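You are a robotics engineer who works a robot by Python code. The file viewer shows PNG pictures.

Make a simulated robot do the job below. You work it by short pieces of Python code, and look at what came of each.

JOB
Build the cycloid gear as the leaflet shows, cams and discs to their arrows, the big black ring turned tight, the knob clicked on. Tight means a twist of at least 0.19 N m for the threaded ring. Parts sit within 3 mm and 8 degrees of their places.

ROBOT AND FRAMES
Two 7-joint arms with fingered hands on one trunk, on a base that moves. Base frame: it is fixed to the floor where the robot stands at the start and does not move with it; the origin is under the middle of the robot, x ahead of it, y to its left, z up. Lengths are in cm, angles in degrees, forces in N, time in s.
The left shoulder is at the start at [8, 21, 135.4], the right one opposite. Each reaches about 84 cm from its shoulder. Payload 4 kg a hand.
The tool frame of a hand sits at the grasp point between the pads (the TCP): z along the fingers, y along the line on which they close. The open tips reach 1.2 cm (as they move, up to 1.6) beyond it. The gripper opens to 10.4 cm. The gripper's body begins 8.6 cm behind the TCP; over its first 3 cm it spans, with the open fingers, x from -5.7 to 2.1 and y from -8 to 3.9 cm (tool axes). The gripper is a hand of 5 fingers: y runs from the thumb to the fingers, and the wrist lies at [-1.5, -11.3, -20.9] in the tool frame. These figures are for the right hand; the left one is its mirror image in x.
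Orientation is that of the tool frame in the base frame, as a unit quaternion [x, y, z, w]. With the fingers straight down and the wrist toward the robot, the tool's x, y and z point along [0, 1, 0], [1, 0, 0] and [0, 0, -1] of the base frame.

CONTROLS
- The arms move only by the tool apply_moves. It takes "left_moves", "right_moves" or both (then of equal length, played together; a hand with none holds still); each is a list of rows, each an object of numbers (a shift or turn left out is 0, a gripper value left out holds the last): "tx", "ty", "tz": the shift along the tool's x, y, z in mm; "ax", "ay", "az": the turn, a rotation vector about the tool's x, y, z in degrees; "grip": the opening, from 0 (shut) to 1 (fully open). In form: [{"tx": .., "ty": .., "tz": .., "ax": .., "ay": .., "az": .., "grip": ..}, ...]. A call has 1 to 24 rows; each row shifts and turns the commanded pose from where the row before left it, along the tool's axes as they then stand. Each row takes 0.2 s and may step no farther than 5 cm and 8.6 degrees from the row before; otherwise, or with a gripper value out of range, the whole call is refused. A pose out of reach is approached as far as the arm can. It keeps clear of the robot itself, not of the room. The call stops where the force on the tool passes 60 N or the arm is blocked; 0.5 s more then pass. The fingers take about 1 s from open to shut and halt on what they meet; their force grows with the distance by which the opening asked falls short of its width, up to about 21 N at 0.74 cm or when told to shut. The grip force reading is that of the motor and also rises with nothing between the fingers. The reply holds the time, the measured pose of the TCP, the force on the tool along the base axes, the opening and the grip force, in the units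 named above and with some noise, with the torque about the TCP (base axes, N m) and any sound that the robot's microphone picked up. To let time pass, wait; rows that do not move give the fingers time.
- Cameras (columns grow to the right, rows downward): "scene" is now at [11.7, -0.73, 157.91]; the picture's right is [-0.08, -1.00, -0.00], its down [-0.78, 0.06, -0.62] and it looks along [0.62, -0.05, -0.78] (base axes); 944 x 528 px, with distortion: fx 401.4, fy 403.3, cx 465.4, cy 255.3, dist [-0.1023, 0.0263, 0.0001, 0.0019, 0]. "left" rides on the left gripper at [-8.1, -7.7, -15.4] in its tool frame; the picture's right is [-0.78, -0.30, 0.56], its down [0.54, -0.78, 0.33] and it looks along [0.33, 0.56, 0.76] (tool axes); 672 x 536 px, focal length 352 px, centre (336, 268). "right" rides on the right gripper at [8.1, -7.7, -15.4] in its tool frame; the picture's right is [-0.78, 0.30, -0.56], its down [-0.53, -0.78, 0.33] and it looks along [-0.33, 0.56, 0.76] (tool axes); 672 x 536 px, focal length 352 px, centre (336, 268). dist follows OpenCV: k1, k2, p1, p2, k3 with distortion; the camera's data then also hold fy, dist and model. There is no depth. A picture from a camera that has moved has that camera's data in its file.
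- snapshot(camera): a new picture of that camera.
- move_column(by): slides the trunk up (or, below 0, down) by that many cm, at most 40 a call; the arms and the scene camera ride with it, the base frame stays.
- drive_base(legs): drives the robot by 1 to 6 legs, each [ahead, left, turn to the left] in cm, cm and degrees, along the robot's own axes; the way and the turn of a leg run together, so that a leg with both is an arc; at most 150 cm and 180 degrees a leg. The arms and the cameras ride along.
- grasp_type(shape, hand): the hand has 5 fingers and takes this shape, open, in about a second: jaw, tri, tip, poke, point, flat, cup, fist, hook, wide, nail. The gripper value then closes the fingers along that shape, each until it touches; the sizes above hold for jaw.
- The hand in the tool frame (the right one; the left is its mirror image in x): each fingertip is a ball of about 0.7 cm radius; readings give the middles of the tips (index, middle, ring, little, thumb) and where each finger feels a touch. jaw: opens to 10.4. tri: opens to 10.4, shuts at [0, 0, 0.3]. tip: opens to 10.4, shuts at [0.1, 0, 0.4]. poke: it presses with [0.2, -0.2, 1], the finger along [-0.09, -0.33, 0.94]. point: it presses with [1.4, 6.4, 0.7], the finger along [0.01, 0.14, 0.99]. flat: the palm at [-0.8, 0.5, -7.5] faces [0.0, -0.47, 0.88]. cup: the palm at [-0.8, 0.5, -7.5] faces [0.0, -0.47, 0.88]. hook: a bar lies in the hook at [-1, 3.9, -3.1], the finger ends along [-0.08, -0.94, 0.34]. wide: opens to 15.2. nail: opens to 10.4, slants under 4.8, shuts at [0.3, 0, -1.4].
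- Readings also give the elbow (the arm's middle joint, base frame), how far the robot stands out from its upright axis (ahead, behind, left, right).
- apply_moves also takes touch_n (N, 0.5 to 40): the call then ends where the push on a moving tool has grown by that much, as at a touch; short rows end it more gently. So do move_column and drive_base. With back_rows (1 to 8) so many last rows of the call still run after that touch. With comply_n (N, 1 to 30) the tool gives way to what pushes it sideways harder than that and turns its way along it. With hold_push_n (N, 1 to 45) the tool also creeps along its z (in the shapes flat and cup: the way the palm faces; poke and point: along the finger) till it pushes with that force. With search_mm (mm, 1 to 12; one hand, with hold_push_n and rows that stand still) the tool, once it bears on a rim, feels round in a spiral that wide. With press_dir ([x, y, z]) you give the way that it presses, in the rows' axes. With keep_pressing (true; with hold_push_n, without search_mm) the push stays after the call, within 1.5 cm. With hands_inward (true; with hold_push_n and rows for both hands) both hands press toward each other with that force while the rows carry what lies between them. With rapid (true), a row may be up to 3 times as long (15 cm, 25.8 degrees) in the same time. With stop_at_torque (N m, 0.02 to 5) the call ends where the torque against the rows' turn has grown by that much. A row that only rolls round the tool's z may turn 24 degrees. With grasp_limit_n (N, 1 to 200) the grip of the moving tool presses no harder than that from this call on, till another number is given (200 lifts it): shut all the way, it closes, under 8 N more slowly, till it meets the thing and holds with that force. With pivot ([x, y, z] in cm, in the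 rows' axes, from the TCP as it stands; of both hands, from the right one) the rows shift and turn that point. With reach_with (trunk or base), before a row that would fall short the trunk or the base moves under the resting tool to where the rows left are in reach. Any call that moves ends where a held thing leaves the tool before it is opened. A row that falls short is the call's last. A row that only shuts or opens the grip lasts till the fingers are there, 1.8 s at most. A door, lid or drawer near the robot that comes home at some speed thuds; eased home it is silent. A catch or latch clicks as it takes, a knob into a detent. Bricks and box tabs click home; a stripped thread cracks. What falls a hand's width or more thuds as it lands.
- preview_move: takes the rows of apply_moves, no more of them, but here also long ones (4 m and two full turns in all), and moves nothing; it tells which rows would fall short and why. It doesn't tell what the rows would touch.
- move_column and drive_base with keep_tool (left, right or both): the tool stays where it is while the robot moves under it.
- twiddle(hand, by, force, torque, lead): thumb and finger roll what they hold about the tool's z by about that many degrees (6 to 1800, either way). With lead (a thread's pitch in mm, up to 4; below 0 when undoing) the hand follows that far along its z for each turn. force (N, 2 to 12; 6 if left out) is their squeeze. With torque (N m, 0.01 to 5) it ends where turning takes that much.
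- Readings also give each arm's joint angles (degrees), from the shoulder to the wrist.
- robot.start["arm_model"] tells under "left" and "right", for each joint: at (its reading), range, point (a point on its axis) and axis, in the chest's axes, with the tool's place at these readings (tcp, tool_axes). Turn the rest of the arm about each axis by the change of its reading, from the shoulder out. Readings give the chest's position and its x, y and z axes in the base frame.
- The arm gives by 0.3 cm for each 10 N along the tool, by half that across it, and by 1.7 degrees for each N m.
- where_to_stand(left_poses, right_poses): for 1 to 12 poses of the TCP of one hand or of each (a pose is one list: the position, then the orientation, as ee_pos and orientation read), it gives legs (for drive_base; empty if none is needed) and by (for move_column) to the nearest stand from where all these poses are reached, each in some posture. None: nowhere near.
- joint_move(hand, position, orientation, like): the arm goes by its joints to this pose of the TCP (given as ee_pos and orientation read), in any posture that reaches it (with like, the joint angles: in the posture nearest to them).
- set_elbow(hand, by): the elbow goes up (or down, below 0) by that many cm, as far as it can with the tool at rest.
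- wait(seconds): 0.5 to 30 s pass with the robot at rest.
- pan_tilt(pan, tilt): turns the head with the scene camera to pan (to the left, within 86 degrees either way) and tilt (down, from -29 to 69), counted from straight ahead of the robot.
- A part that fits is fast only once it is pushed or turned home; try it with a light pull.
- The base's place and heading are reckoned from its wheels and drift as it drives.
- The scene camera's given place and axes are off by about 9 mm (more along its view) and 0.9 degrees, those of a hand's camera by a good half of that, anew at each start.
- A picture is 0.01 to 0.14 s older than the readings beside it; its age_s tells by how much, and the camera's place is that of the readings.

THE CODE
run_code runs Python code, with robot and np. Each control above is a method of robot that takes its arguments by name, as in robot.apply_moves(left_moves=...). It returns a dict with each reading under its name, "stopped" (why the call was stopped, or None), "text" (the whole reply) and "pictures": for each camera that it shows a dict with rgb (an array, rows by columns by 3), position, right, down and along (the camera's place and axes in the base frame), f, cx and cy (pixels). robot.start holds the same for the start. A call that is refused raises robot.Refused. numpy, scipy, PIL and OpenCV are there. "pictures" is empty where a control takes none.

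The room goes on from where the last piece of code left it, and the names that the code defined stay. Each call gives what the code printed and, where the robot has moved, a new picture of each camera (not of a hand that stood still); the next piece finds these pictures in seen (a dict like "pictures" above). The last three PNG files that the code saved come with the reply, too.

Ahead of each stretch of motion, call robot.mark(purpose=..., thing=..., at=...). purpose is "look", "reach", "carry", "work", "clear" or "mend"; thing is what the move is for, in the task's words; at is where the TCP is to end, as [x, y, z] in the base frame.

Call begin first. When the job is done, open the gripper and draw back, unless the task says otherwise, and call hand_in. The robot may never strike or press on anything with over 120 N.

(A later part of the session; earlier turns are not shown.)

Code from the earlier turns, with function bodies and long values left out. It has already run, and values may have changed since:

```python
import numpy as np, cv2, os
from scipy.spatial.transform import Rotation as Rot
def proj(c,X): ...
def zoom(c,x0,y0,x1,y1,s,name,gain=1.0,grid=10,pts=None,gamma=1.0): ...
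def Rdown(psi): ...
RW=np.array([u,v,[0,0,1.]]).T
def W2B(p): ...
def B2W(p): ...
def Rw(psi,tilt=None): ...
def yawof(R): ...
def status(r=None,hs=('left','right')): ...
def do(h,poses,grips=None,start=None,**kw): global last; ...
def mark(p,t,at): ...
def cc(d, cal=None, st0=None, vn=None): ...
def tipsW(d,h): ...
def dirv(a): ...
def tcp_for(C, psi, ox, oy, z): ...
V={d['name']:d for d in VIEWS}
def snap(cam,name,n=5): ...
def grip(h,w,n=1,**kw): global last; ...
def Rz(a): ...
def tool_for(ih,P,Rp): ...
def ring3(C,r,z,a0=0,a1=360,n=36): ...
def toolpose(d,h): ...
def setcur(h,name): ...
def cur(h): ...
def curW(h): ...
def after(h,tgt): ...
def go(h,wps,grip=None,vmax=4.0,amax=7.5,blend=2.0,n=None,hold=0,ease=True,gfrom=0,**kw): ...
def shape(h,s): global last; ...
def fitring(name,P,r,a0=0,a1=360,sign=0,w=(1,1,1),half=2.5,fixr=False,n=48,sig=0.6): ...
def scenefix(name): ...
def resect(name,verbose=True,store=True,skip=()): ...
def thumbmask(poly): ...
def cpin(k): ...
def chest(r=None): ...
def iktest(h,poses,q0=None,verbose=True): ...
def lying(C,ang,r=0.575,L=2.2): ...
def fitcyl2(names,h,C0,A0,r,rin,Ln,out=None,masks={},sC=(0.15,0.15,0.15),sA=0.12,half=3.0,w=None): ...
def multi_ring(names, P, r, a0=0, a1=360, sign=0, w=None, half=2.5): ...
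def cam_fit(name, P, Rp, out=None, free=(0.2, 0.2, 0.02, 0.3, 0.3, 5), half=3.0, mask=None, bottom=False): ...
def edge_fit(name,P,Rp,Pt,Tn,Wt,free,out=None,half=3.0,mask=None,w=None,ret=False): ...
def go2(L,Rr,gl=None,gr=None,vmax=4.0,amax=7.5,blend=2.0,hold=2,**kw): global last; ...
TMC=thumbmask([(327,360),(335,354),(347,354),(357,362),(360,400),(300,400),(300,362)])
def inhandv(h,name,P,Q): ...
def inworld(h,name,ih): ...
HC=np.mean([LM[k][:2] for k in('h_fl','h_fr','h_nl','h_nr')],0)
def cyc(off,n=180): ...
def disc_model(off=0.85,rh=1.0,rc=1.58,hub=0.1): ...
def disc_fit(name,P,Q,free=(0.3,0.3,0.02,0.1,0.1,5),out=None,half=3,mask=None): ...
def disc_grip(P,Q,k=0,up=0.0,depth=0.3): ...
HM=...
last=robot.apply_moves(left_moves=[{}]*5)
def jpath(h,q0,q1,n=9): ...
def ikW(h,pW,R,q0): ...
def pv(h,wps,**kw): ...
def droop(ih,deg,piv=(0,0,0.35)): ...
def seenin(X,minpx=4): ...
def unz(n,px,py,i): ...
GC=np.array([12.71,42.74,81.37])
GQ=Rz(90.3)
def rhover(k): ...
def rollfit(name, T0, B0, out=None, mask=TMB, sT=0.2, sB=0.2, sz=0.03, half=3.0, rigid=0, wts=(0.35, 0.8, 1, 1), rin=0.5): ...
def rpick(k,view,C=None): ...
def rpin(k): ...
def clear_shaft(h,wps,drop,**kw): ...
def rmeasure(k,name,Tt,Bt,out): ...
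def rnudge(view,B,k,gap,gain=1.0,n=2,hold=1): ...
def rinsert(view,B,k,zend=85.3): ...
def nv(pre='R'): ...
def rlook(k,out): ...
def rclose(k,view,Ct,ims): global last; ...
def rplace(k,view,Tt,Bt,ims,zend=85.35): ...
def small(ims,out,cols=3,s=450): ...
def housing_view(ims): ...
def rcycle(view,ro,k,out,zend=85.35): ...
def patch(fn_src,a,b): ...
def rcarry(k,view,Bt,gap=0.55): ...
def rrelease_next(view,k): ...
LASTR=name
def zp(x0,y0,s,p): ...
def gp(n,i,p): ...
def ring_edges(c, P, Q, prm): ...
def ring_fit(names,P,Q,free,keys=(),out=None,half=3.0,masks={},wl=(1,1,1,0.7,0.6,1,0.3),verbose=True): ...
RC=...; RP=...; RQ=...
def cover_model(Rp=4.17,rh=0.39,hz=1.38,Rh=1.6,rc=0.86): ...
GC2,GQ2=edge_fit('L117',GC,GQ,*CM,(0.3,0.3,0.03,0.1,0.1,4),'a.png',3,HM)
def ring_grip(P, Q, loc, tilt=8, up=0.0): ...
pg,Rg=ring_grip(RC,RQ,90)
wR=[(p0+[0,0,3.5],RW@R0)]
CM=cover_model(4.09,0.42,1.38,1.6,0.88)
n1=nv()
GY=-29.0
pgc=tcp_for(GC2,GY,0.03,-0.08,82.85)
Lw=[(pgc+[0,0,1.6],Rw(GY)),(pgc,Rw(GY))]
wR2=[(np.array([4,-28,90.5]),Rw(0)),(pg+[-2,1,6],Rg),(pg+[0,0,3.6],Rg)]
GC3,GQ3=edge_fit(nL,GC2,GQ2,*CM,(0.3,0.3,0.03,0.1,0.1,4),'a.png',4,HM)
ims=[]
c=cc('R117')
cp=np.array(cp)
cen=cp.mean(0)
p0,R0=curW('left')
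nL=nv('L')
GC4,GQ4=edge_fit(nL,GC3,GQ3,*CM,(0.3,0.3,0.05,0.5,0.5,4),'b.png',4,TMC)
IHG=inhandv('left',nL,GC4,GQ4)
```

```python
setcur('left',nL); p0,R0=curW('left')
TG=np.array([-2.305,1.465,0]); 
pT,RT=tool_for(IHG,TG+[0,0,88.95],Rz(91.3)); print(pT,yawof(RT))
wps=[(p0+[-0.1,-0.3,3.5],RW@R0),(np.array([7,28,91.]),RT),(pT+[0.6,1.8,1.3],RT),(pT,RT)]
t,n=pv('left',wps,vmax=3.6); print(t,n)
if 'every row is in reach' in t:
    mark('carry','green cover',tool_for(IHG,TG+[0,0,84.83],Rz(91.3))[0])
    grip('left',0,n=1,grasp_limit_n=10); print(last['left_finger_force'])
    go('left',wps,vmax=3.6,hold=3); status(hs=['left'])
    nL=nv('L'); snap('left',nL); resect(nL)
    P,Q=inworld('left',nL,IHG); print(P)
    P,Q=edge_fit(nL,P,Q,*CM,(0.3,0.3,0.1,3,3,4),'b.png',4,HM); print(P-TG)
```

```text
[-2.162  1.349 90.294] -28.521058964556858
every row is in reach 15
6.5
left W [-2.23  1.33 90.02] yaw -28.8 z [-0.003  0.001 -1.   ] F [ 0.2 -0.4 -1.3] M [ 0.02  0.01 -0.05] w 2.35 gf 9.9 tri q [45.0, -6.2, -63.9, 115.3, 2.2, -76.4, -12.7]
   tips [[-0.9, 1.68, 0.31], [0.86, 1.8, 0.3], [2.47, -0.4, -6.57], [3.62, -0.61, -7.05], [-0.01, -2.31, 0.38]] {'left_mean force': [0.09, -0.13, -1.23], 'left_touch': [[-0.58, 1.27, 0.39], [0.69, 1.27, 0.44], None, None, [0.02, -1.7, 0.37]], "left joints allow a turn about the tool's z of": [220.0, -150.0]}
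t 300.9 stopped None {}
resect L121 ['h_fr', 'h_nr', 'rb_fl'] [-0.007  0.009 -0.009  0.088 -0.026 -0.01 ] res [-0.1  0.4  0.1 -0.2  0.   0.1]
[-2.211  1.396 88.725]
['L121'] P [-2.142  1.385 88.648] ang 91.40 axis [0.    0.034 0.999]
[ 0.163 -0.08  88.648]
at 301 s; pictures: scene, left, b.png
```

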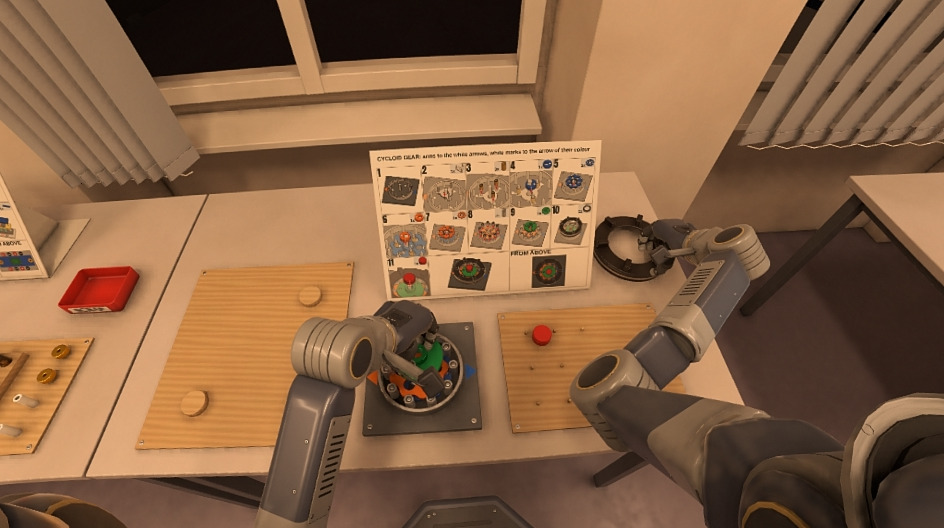

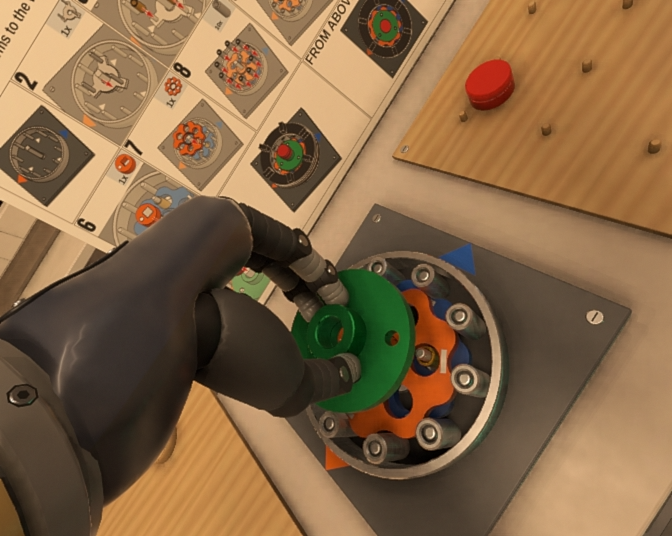

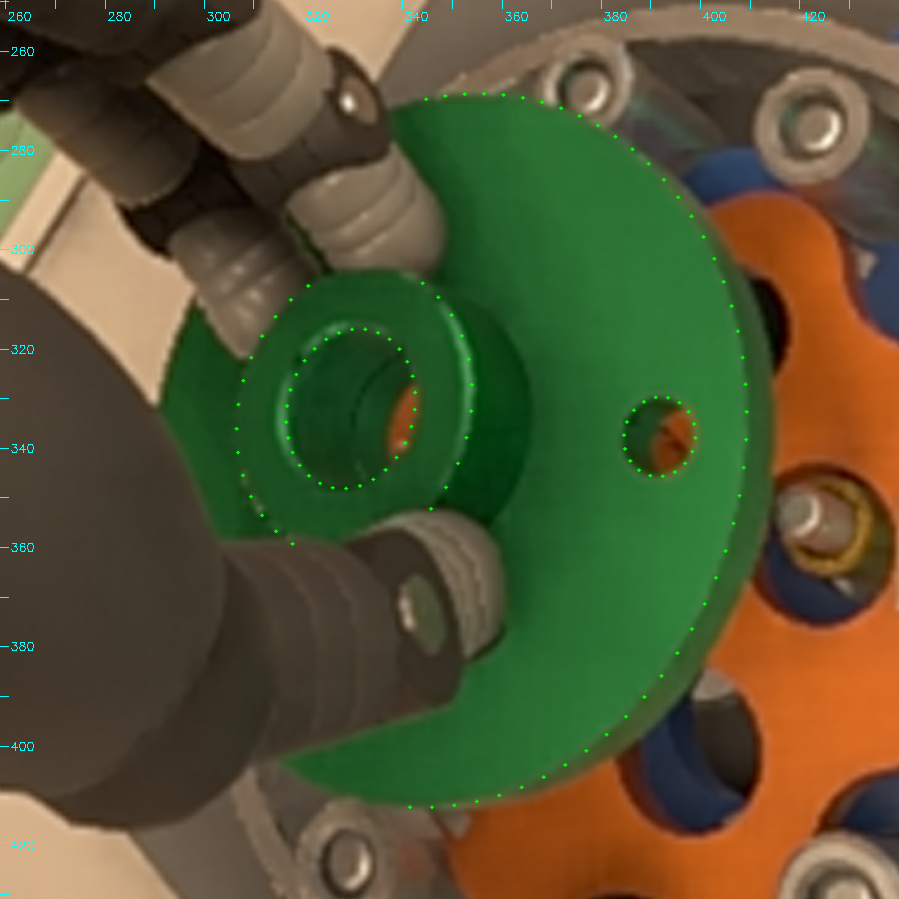

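```python
Pp,Qp=inworld('left',nL,IHG); Pm=0.5*(P+Pp); Qm=Rot.from_matrix([Q,Qp]).mean().as_matrix(); IHG=inhandv('left',nL,Pm,Qm)
setcur('left',nL); p0,R0=curW('left'); e=Pm-TG; print(e)
q=p0-np.r_[0.75*e[:2],0]
go('left',[(q+[0,0,-0.1],RW@R0)],n=1,ease=False,hold=1)
zs=np.array([88.4,88.2,87.95,87.5,87.0,86.5,86.1,85.85])
poses=[(W2B(np.r_[q[:2],p0[2]+z-Pm[2]]),RW@R0) for z in zs]
do('left',poses,start=cur('left'),touch_n=3); after('left',poses[-1]); status(hs=['left'])
nL=nv('L'); snap('left',nL); resect(nL)
P,Q=inworld('left',nL,IHG); print(P)
P,Q=edge_fit(nL,P,Q,*CM,(0.3,0.3,0.04,2,2,4),'b.png',3,HM); print(P-TG)
zoom(V[nL],365,310,425,370,12,'a.png',gamma=0.7,pts=proj(cc(nL),ring3(cpin(1)[:2],0.325,84.97,0,360,16)));
```

```text
[ 0.129 -0.074 88.686]
left W [-2.19  1.4  87.2 ] yaw -28.8 z [-0.003  0.001 -1.   ] F [-0.9 -0.8 -1.7] M [0.02 0.02 0.  ] w 2.35 gf 9.7 tri q [44.3, -11.5, -59.1, 111.8, 1.3, -70.4, -18.7]
   tips [[-0.9, 1.68, 0.31], [0.86, 1.8, 0.3], [2.47, -0.4, -6.57], [3.62, -0.61, -7.05], [-0.01, -2.31, 0.38]] {'left_touch': [[-0.63, 1.2, 0.43], [0.68, 1.33, 0.38], None, None, [0.0, -1.67, 0.27]], "left joints allow a turn about the tool's z of": [210.0, -40.0]}
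t 303.4 stopped None {}
resect L122 ['h_fr', 'h_nr', 'rb_fl'] [ 0.006 -0.004 -0.003 -0.025 -0.051  0.005] res [-0.1  0.1 -0.  -0.   0.  -0. ]
[-2.3    1.491 85.827]
['L122'] P [-2.274  1.479 85.817] ang 91.44 axis [0.002 0.028 1.   ]
[ 0.031  0.014 85.817]
at 303 s; pictures: scene, left, b.png, a.png
```

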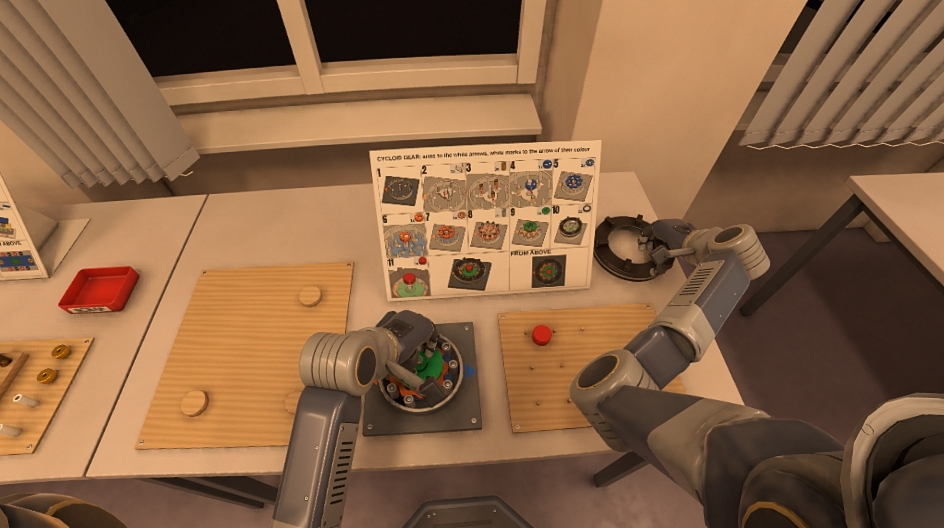

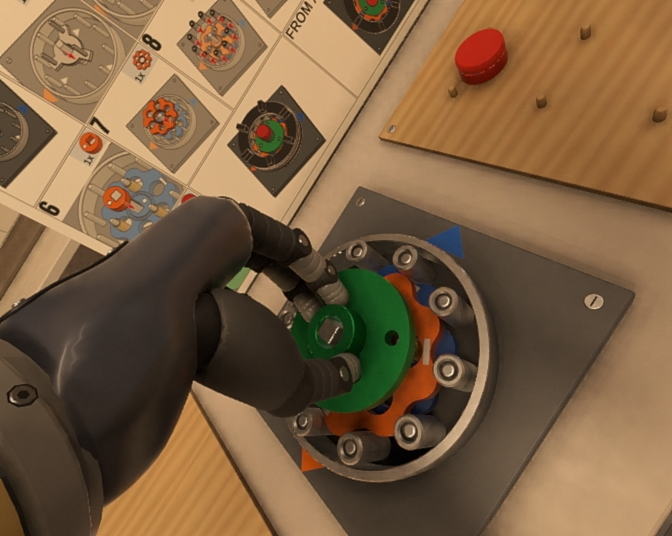

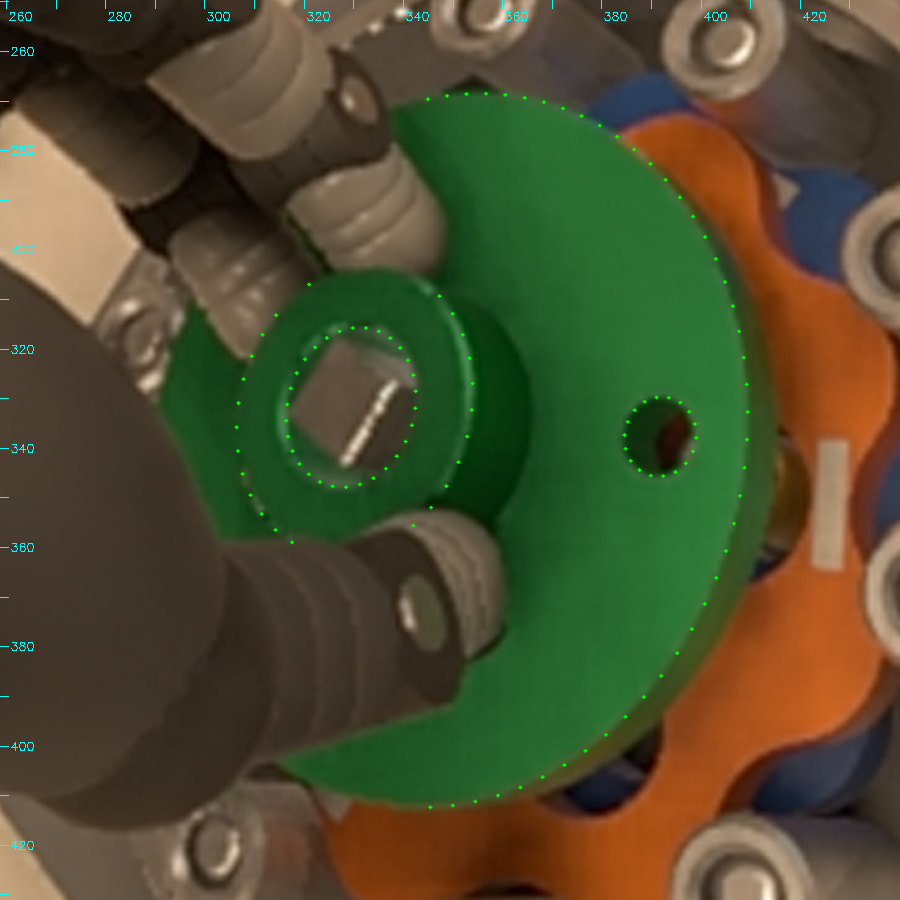

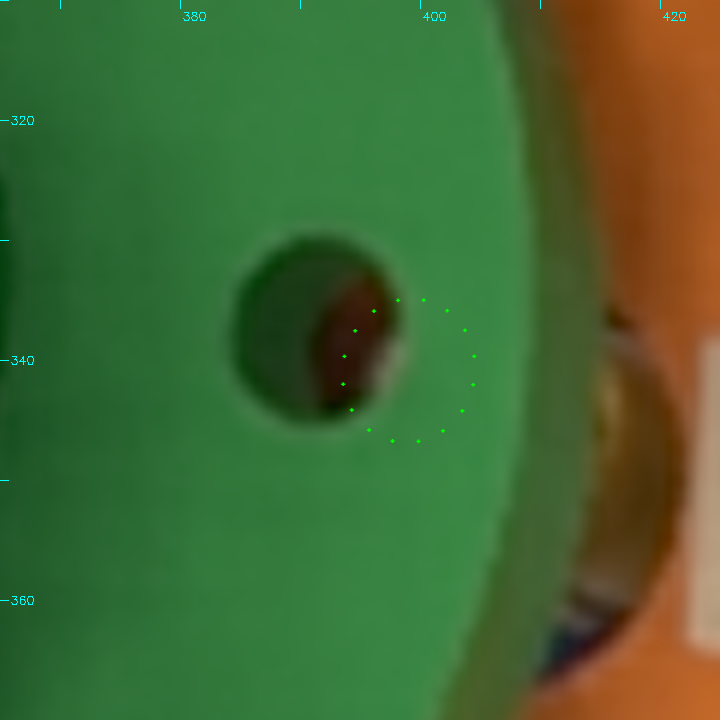

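```python
p0,R0=curW('left')
zs=np.array([85.6,85.42,85.25,85.05,84.88,84.72,84.58])
poses=[(W2B(np.r_[p0[:2]+[-0.02,-0.01],p0[2]+z-P[2]]),RW@R0) for z in zs]
do('left',poses,start=cur('left'),touch_n=3); after('left',poses[-1]); status(hs=['left'])
nL=nv('L'); snap('left',nL); resect(nL)
P,Q=inworld('left',nL,IHG); print(P)
P,Q=edge_fit(nL,P,Q,*CM,(0.3,0.3,0.1,2,2,4),'b.png',3,HM); print(P-TG)
```

```text
left W [-2.26  1.54 86.31] yaw -28.8 z [-0.003  0.001 -1.   ] F [-0.6 -0.1  0.9] M [ 0.02 -0.03 -0.04] w 2.3 gf 10.2 tri q [43.9, -12.8, -57.4, 110.5, 1.4, -68.4, -20.5]
   tips [[-0.94, 1.68, 0.43], [0.86, 1.8, 0.3], [2.47, -0.4, -6.57], [3.62, -0.61, -7.05], [0.08, -2.21, 0.33]] {'left_touch': [[-0.72, 1.26, 0.41], [0.66, 1.31, 0.34], None, None, [0.01, -1.66, 0.3]], "left joints allow a turn about the tool's z of": [210.0, -30.0]}
t 305.5 stopped stopped in row 7 (left hand): the force on the tool changed by as much as was asked; the commanded pose now lies on the row's line, as far along as the tool got {'stopped in row 7 (left hand)': "the force on the tool changed by as much as was asked; the commanded pose now lies on the row's line, as far along as the tool got"}
resect L123 ['h_fr', 'h_nr', 'rb_fl'] [ 0.007  0.007  0.     0.048 -0.098  0.031] res [ 0.  -0.  -0.  -0.1  0.1  0. ]
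[-2.334  1.591 84.892]
['L123'] P [-2.283  1.568 84.906] ang 91.40 axis [ 0.001 -0.004  1.   ]
[ 0.022  0.103 84.906]
at 305 s; pictures: scene, left, b.png
```

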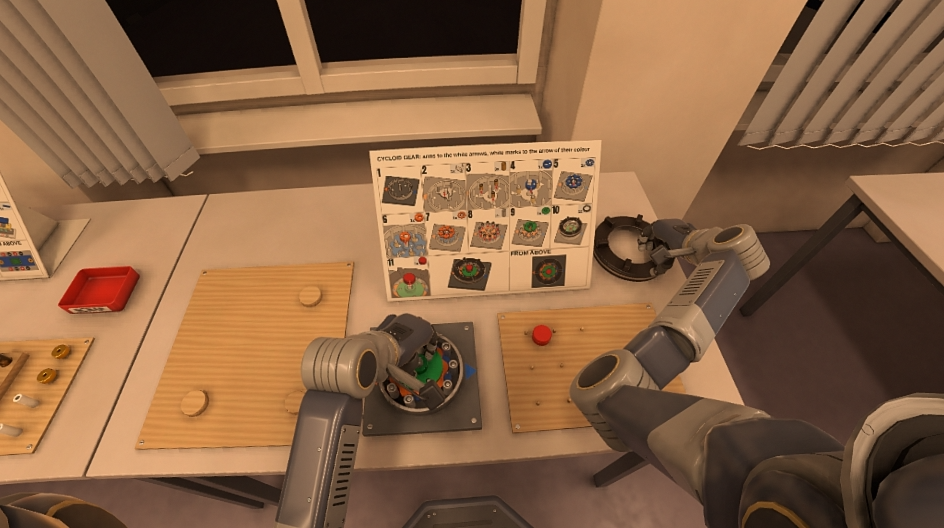

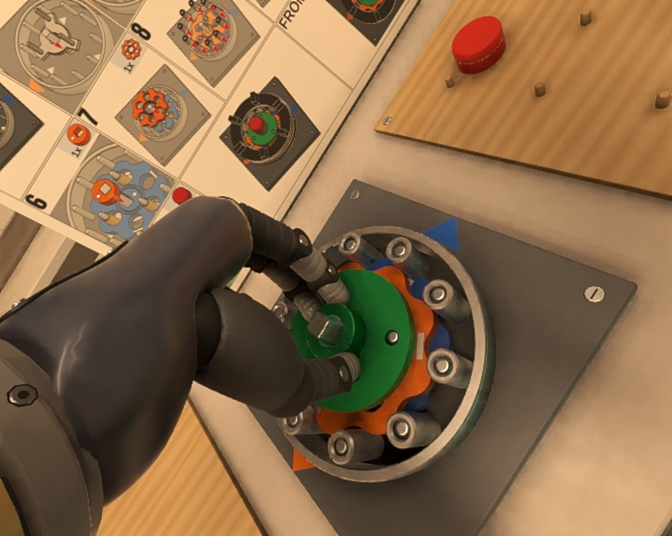

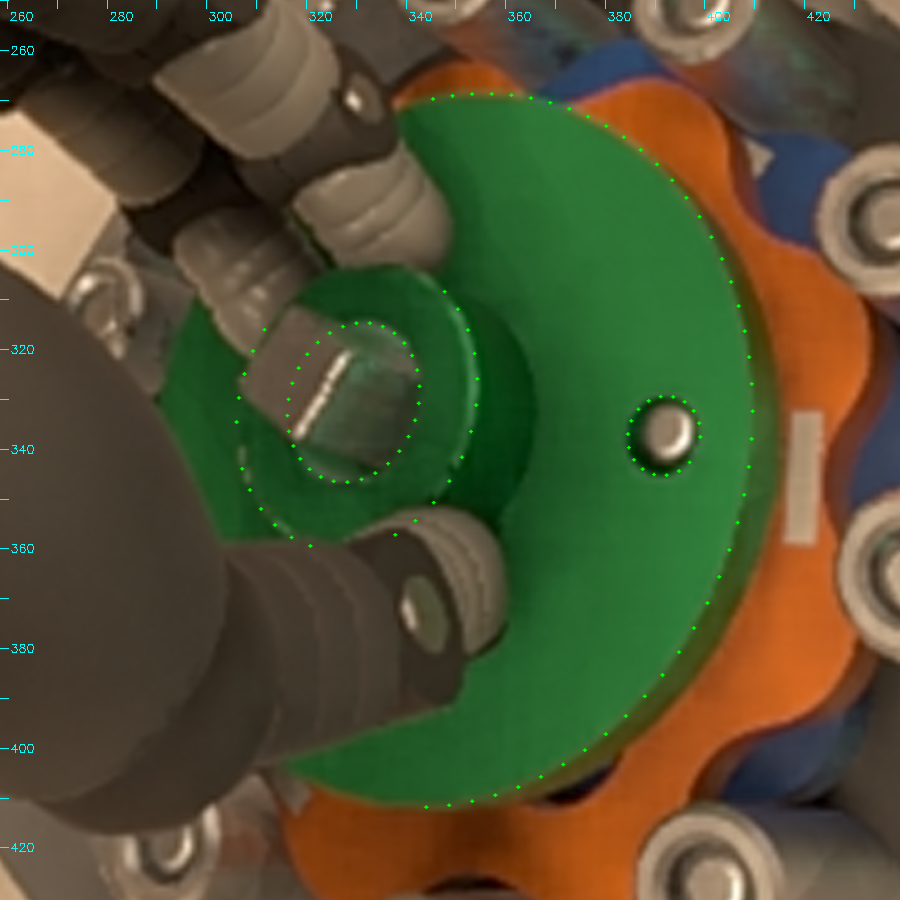

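```python
GF,GQF=P.copy(),Q.copy(); LASTL=nL
nR=nv(); snap('right',nR); resect(nR)
RM=thumbmask([(330,278),(345,250),(378,228),(440,203),(672,203),(672,536),(380,536),(305,400),(310,372),(372,380),(378,345),(400,322),(355,318),(333,300)])
RC2,RQ2,_=ring_fit([nR],RC,RQ,(0.3,0.3,0.02,0.05,0.05,3),out='a.png',masks={nR:RM})
pg,Rg=ring_grip(RC2,RQ2,90); print(pg,toolpose(nR,'right')[0],last['right_elbow'],B2W(last['right_elbow']))
```

```text
resect R124 ['rb_fr'] [ 0.    -0.001  0.001 -0.015 -0.004 -0.003] res [-0. -0.]
['R124'] P [ 24.06 -45.01  80.04] ang 91.66 axis [0.001 0.    1.   ] {}
[ 17.211 -45.207  82.333] [ 17.404 -45.564  85.82 ] [73.18, -30.62, 102.63] [-15.644 -24.053 102.63 ]
at 305 s; pictures: a.png
```

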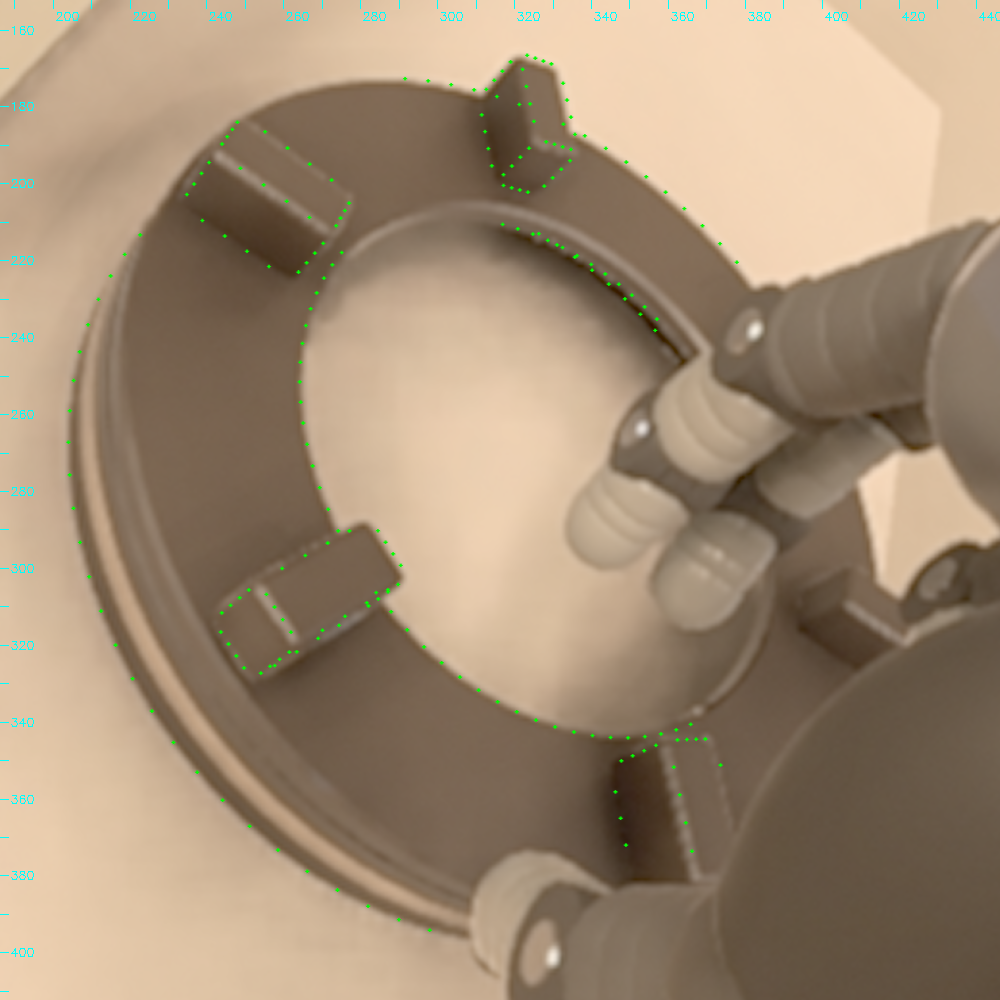

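```python
setcur('left',LASTL); p0,R0=curW('left'); setcur('right',nR)
Lpark=(np.array([-2,30,95.]),Rw(-58,[-10,0,0]))
Lw=[(p0+[0,0,3.6],RW@R0),(p0+[0,5,6],Rw(-33)),Lpark]
Rr=[(pg+[0,0,1.6],Rg),(pg,Rg)]
print(pv('left',Lw),pv('right',Rr))
mark('clear','green cover',Lpark[0])
grip('left',3.9,n=1)
mark('reach','black ring (the left hand draws back)',pg)
go2(Lw,Rr,gl=3.9,hold=2,vmax=3.4,blend=1.2); status()
nR=nv(); snap('right',nR); resect(nR)
RC3,RQ3,_=ring_fit([nR],RC2,RQ2,(0.3,0.3,0.02,0.05,0.05,3),out='a.png',masks={nR:RM})
pg,Rg=ring_grip(RC3,RQ3,90); print(pg,toolpose(nR,'right')[0])
nL=nv('L'); snap('left',nL); resect(nL)
P,Q=edge_fit(nL,GF,GQF,*CM,(0.2,0.2,0.1,1,1,3),'b.png',2.5,HM); print(P-TG)
```

```text
('every row is in reach', 10) ('every row is in reach', 3)
left W [-1.93 30.01 94.84] yaw -57.7 z [ 0.089 -0.151 -0.985] F [0.3 1.  0. ] M [ 0.   -0.02  0.03] w 3.96 gf 0.1 tri q [69.0, 25.7, -30.5, 91.9, 64.6, -109.0, -74.7]
   tips [[-0.86, 2.72, 0.41], [0.84, 2.7, 0.38], [2.47, -0.66, -5.57], [3.7, -0.95, -6.16], [0.07, -2.81, 0.31]] {'left_mean force': [-0.03, 0.35, 0.02], "left joints allow a turn about the tool's z of": [130.0, -140.0]}
right W [ 17.2  -45.12  82.64] yaw 2.0 z [ 0.138  0.001 -0.99 ] F [-0.7  0.  -0.2] M [-0.03 -0.01  0.  ] w 4.3 gf 0.0 tri q [3.1, 34.4, 53.2, 63.6, 11.7, -59.9, -61.8]
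   tips [[0.79, 2.74, 0.45], [-0.91, 2.83, 0.4], [-2.46, -0.68, -5.68], [-3.69, -0.76, -6.21], [0.03, -3.01, 0.28]] {'right_mean force': [0.01, -0.06, -0.19], "right joints allow a turn about the tool's z of": [140.0, -70.0]}
t 310.5 stopped None {}
resect R125 ['rb_fr'] [-0.003 -0.004  0.002 -0.045  0.023 -0.025] res [-0.  0.]
['R125'] P [ 24.19 -44.94  80.06] ang 91.17 axis [0. 0. 1.] {}
[ 17.343 -45.08   82.351] [ 17.203 -45.026  82.732]
resect L126 ['h_nl', 'lb_nr'] [-0.008 -0.009  0.007 -0.037  0.059  0.05 ] res [ 0.1  0.1 -0.1 -0. ]
['L126'] P [-2.255  1.536 84.968] ang 91.24 axis [-0.005  0.008  1.   ]
[ 0.05   0.071 84.968]
at 310 s; pictures: scene, right, left, a.png, b.png
```

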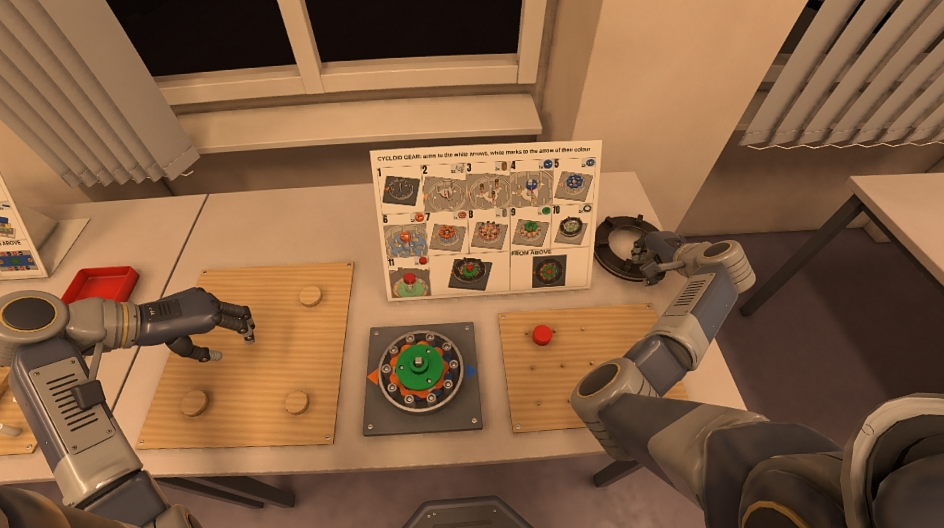

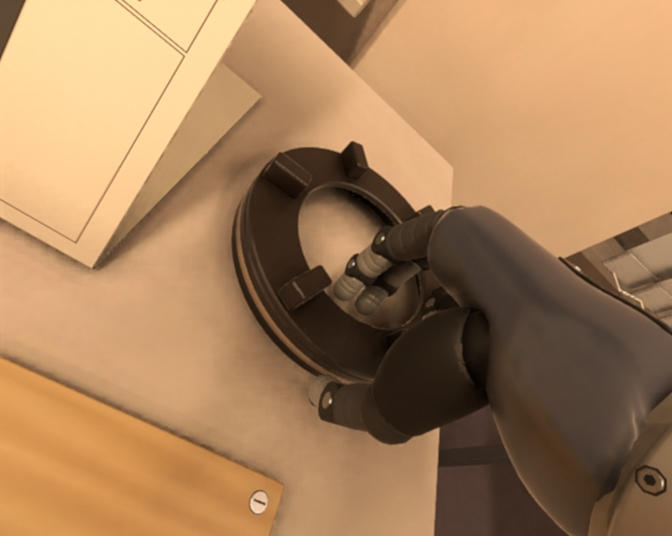

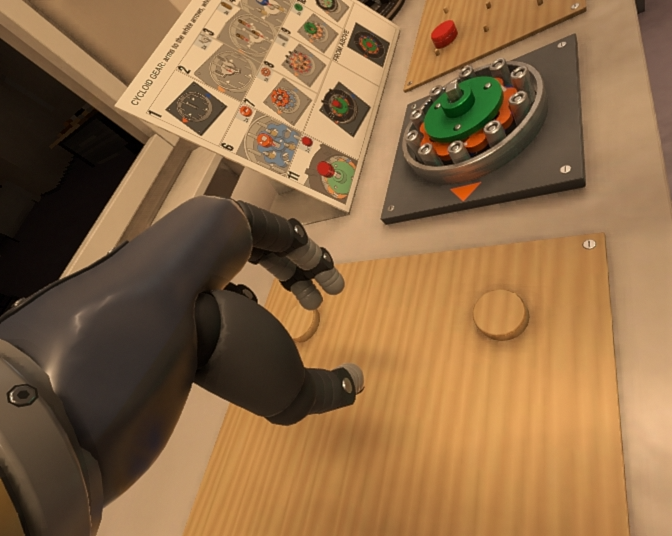

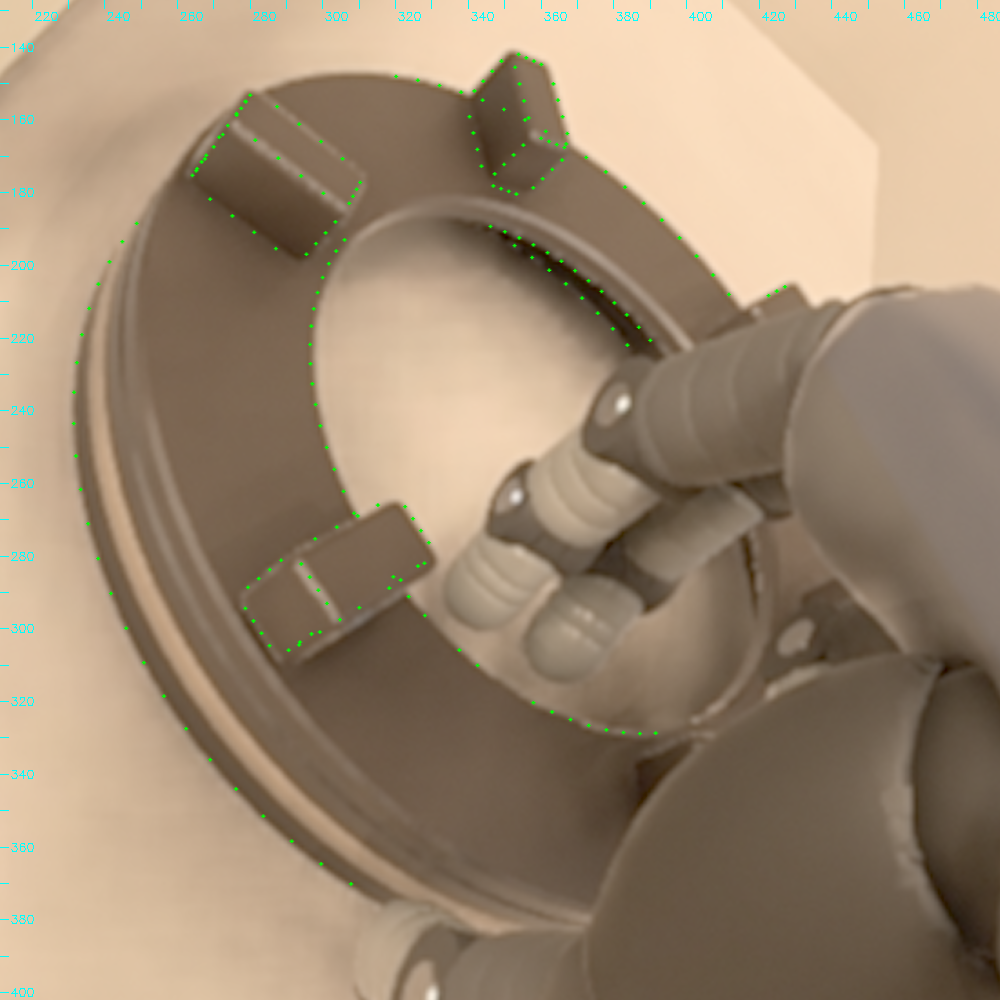

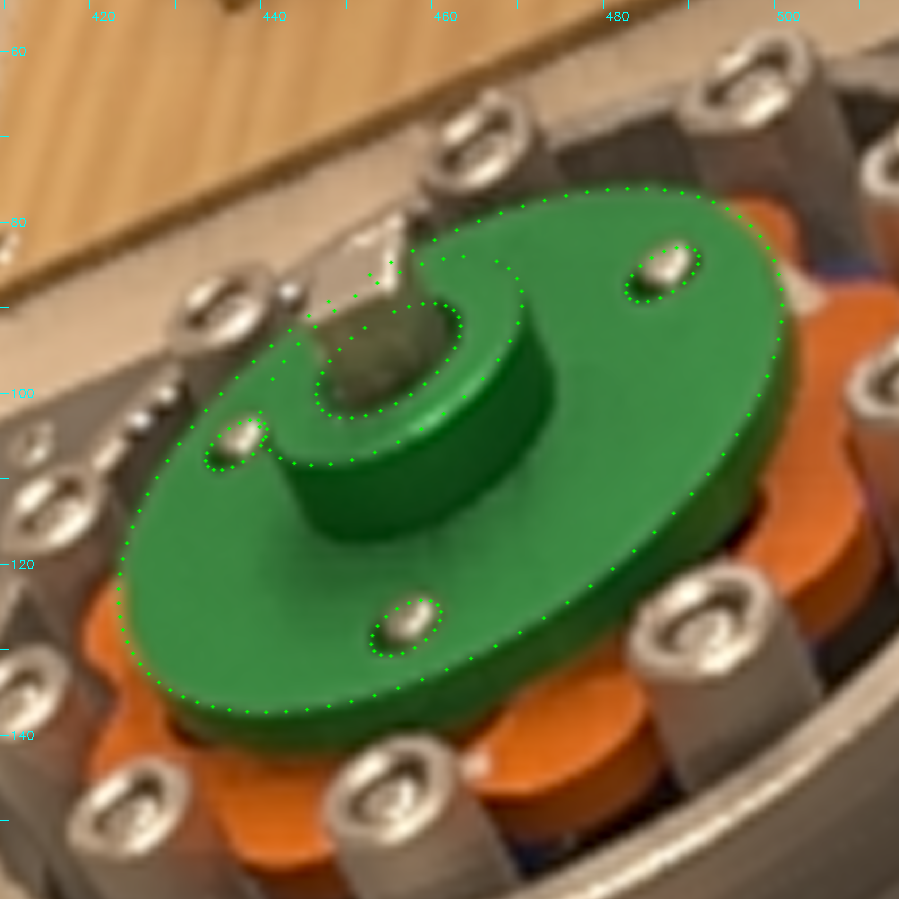

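```python
setcur('right',nR); p0,R0=curW('right')
go('right',[(p0+[0.08,-0.04,-0.36],RW@R0)],n=1,ease=False,grip=3.7,hold=1)
grip('right',0,n=2,grasp_limit_n=7); status(hs=['right'])
grip('right',0,n=2,grasp_limit_n=200); status(hs=['right'])
nR=nv(); snap('right',nR); resect(nR)
RC4,RQ4,_=ring_fit([nR],RC3,RQ3,(0.3,0.3,0.05,0.5,0.5,3),out='a.png',masks={nR:RM})
IHR=inhandv('right',nR,RC4,RQ4); print(IHR[0])
tp=tipsW(nR,'right'); p,R=toolpose(nR,'right'); tp=p+np.array(last['right_fingertips'])@R.T
for i in (0,1,4): d=tp[i]-RC4; print(i,'r %.2f'%np.linalg.norm(d[:2]),'below top %.2f'%(RP['zt']-d[2]))
```

```text
right W [ 17.22 -45.1   82.2 ] yaw 1.9 z [ 0.137  0.002 -0.991] F [ 0.5 -1.7  0.3] M [-0.01  0.02  0.01] w 2.6 gf 7.6 tri q [3.5, 34.5, 53.1, 62.6, 11.8, -59.2, -62.3]
   tips [[0.88, 1.94, 0.39], [-0.95, 2.03, 0.43], [-2.4, -0.8, -6.07], [-3.64, -0.81, -6.64], [0.0, -2.31, 0.3]] {'right_mean force': [-0.16, -0.08, 0.15], 'right_touch': [[0.93, 1.51, 0.28], [-1.08, 1.48, 0.34], None, None, [0.08, -1.8, 0.4]], "right joints allow a turn about the tool's z of": [140.0, -70.0]}
t 312.6 stopped None {}
right W [ 17.22 -45.16  82.27] yaw 1.4 z [ 0.138  0.    -0.99 ] F [ 0.  -0.3  0.6] M [-0.01  0.13 -0.02] w 2.4 gf 21.1 tri q [3.1, 34.2, 53.3, 62.8, 11.8, -58.7, -61.8]
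   tips [[0.88, 1.94, 0.39], [-0.95, 2.03, 0.43], [-2.51, -0.55, -6.46], [-3.68, -0.5, -6.93], [0.05, -2.18, 0.33]] {'right_mean force': [0.21, 0.09, 0.1], 'right_touch': [[0.96, 1.6, 0.17], [-0.93, 1.59, 0.21], None, None, [0.02, -1.66, 0.31]], "right joints allow a turn about the tool's z of": [140.0, -70.0]}
t 313.4 stopped None {}
resect R127 ['rb_fr'] [-0.009 -0.004  0.001 -0.047  0.098 -0.071] res [-0.   0.1]
['R127'] P [ 24.21 -45.04  80.07] ang 91.24 axis [-0.001 -0.001  1.   ] {}
[-0.025  6.576  2.911]
0 r 5.02 below top 0.63
1 r 4.93 below top 0.65
4 r 9.03 below top 1.13
at 313 s; pictures: scene, right, a.png
```

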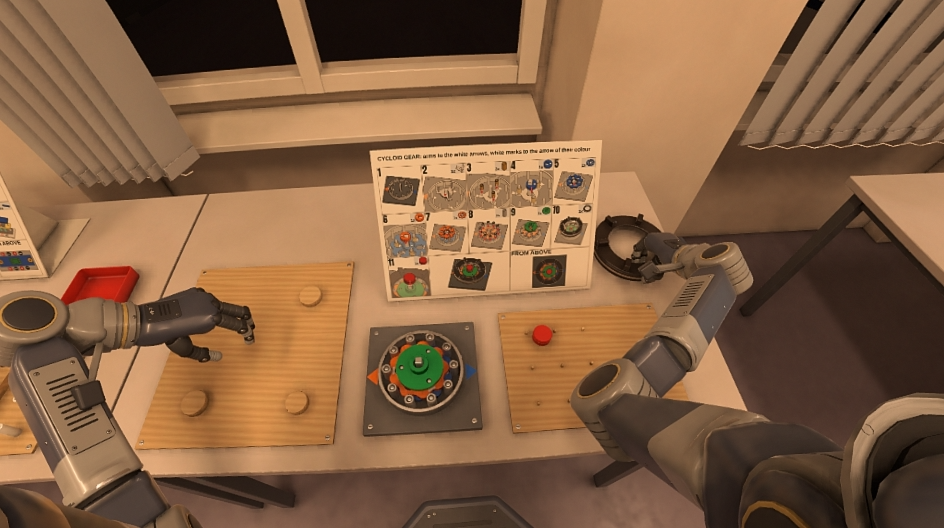

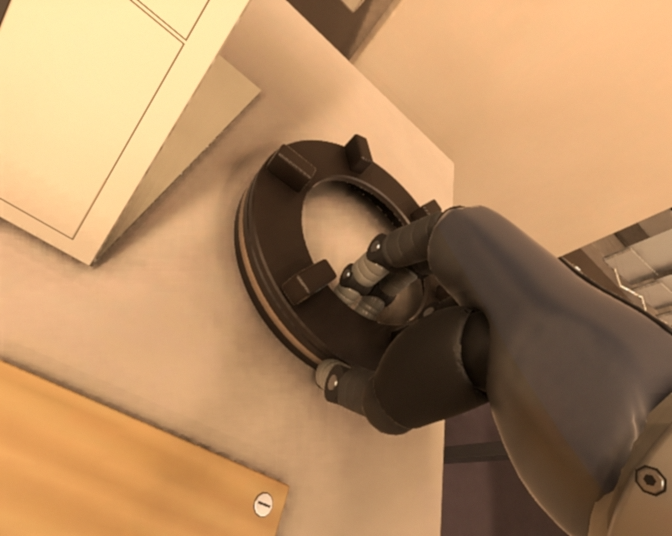

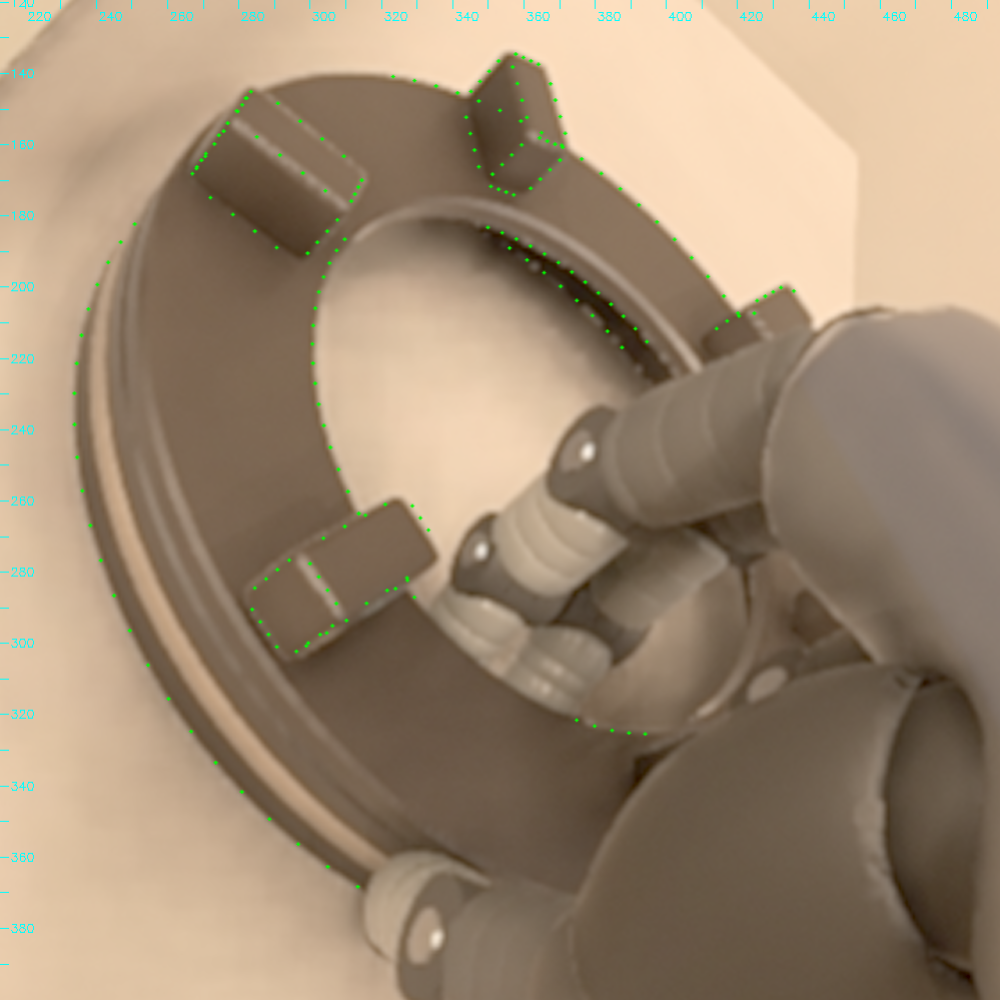

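```python
setcur('right',nR); p0,R0=curW('right')
mark('carry','black ring',np.r_[HC[:2]-6.9*dirv(72.7)[:2],85.8])
go('right',[(p0+[-0.8,-0.1,3.0],RW@R0)],n=5,hold=3); status(hs=['right'])
nR=nv(); snap('right',nR); resect(nR)
P,Q=inworld('right',nR,IHR); print(P)
P,Q,_=ring_fit([nR],P,Q,(0.3,0.3,0.5,6,6,3),masks={nR:RM},half=8)
P,Q,_=ring_fit([nR],P,Q,(0.3,0.3,0.5,6,6,3),out='a.png',masks={nR:RM})
tp=toolpose(nR,'right')[0]+np.array(last['right_fingertips'])@toolpose(nR,'right')[1].T
for i in (0,1,4): d=(tp[i]-P)@Q; print(i,'r %.2f'%np.linalg.norm(d[:2]),'below top %.2f'%(RP['zt']-d[2]))
```

```text
right W [ 16.57 -45.22  85.14] yaw 1.4 z [ 0.138  0.    -0.99 ] F [ 0.3 -0.1 -2.3] M [-0.03  0.15  0.  ] w 2.39 gf 20.9 tri q [2.0, 33.9, 52.7, 69.5, 10.8, -64.3, -58.8]
   tips [[0.88, 1.94, 0.39], [-0.95, 2.03, 0.43], [-2.55, -0.52, -6.55], [-3.77, -0.54, -7.09], [0.05, -2.18, 0.33]] {'right_mean force': [0.51, 0.11, -2.61], 'right_touch': [[0.98, 1.61, 0.18], [-0.98, 1.57, 0.16], None, None, [-0.01, -1.65, 0.32]], "right joints allow a turn about the tool's z of": [150.0, -80.0]}
t 315.1 stopped None {}
resect R128 ['rb_fr'] [ 0.002 -0.002  0.002 -0.022 -0.018  0.005] res [-0. -0.]
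[ 23.412 -45.023  83.254]
['R128'] P [ 23.42 -45.03  83.26] ang 91.03 axis [-0.003 -0.012  1.   ] {}
['R128'] P [ 23.42 -45.03  83.26] ang 91.02 axis [-0.003 -0.012  1.   ] {}
0 r 5.03 below top 0.64
1 r 4.93 below top 0.64
4 r 9.03 below top 1.12
at 315 s; pictures: scene, right, a.png
```

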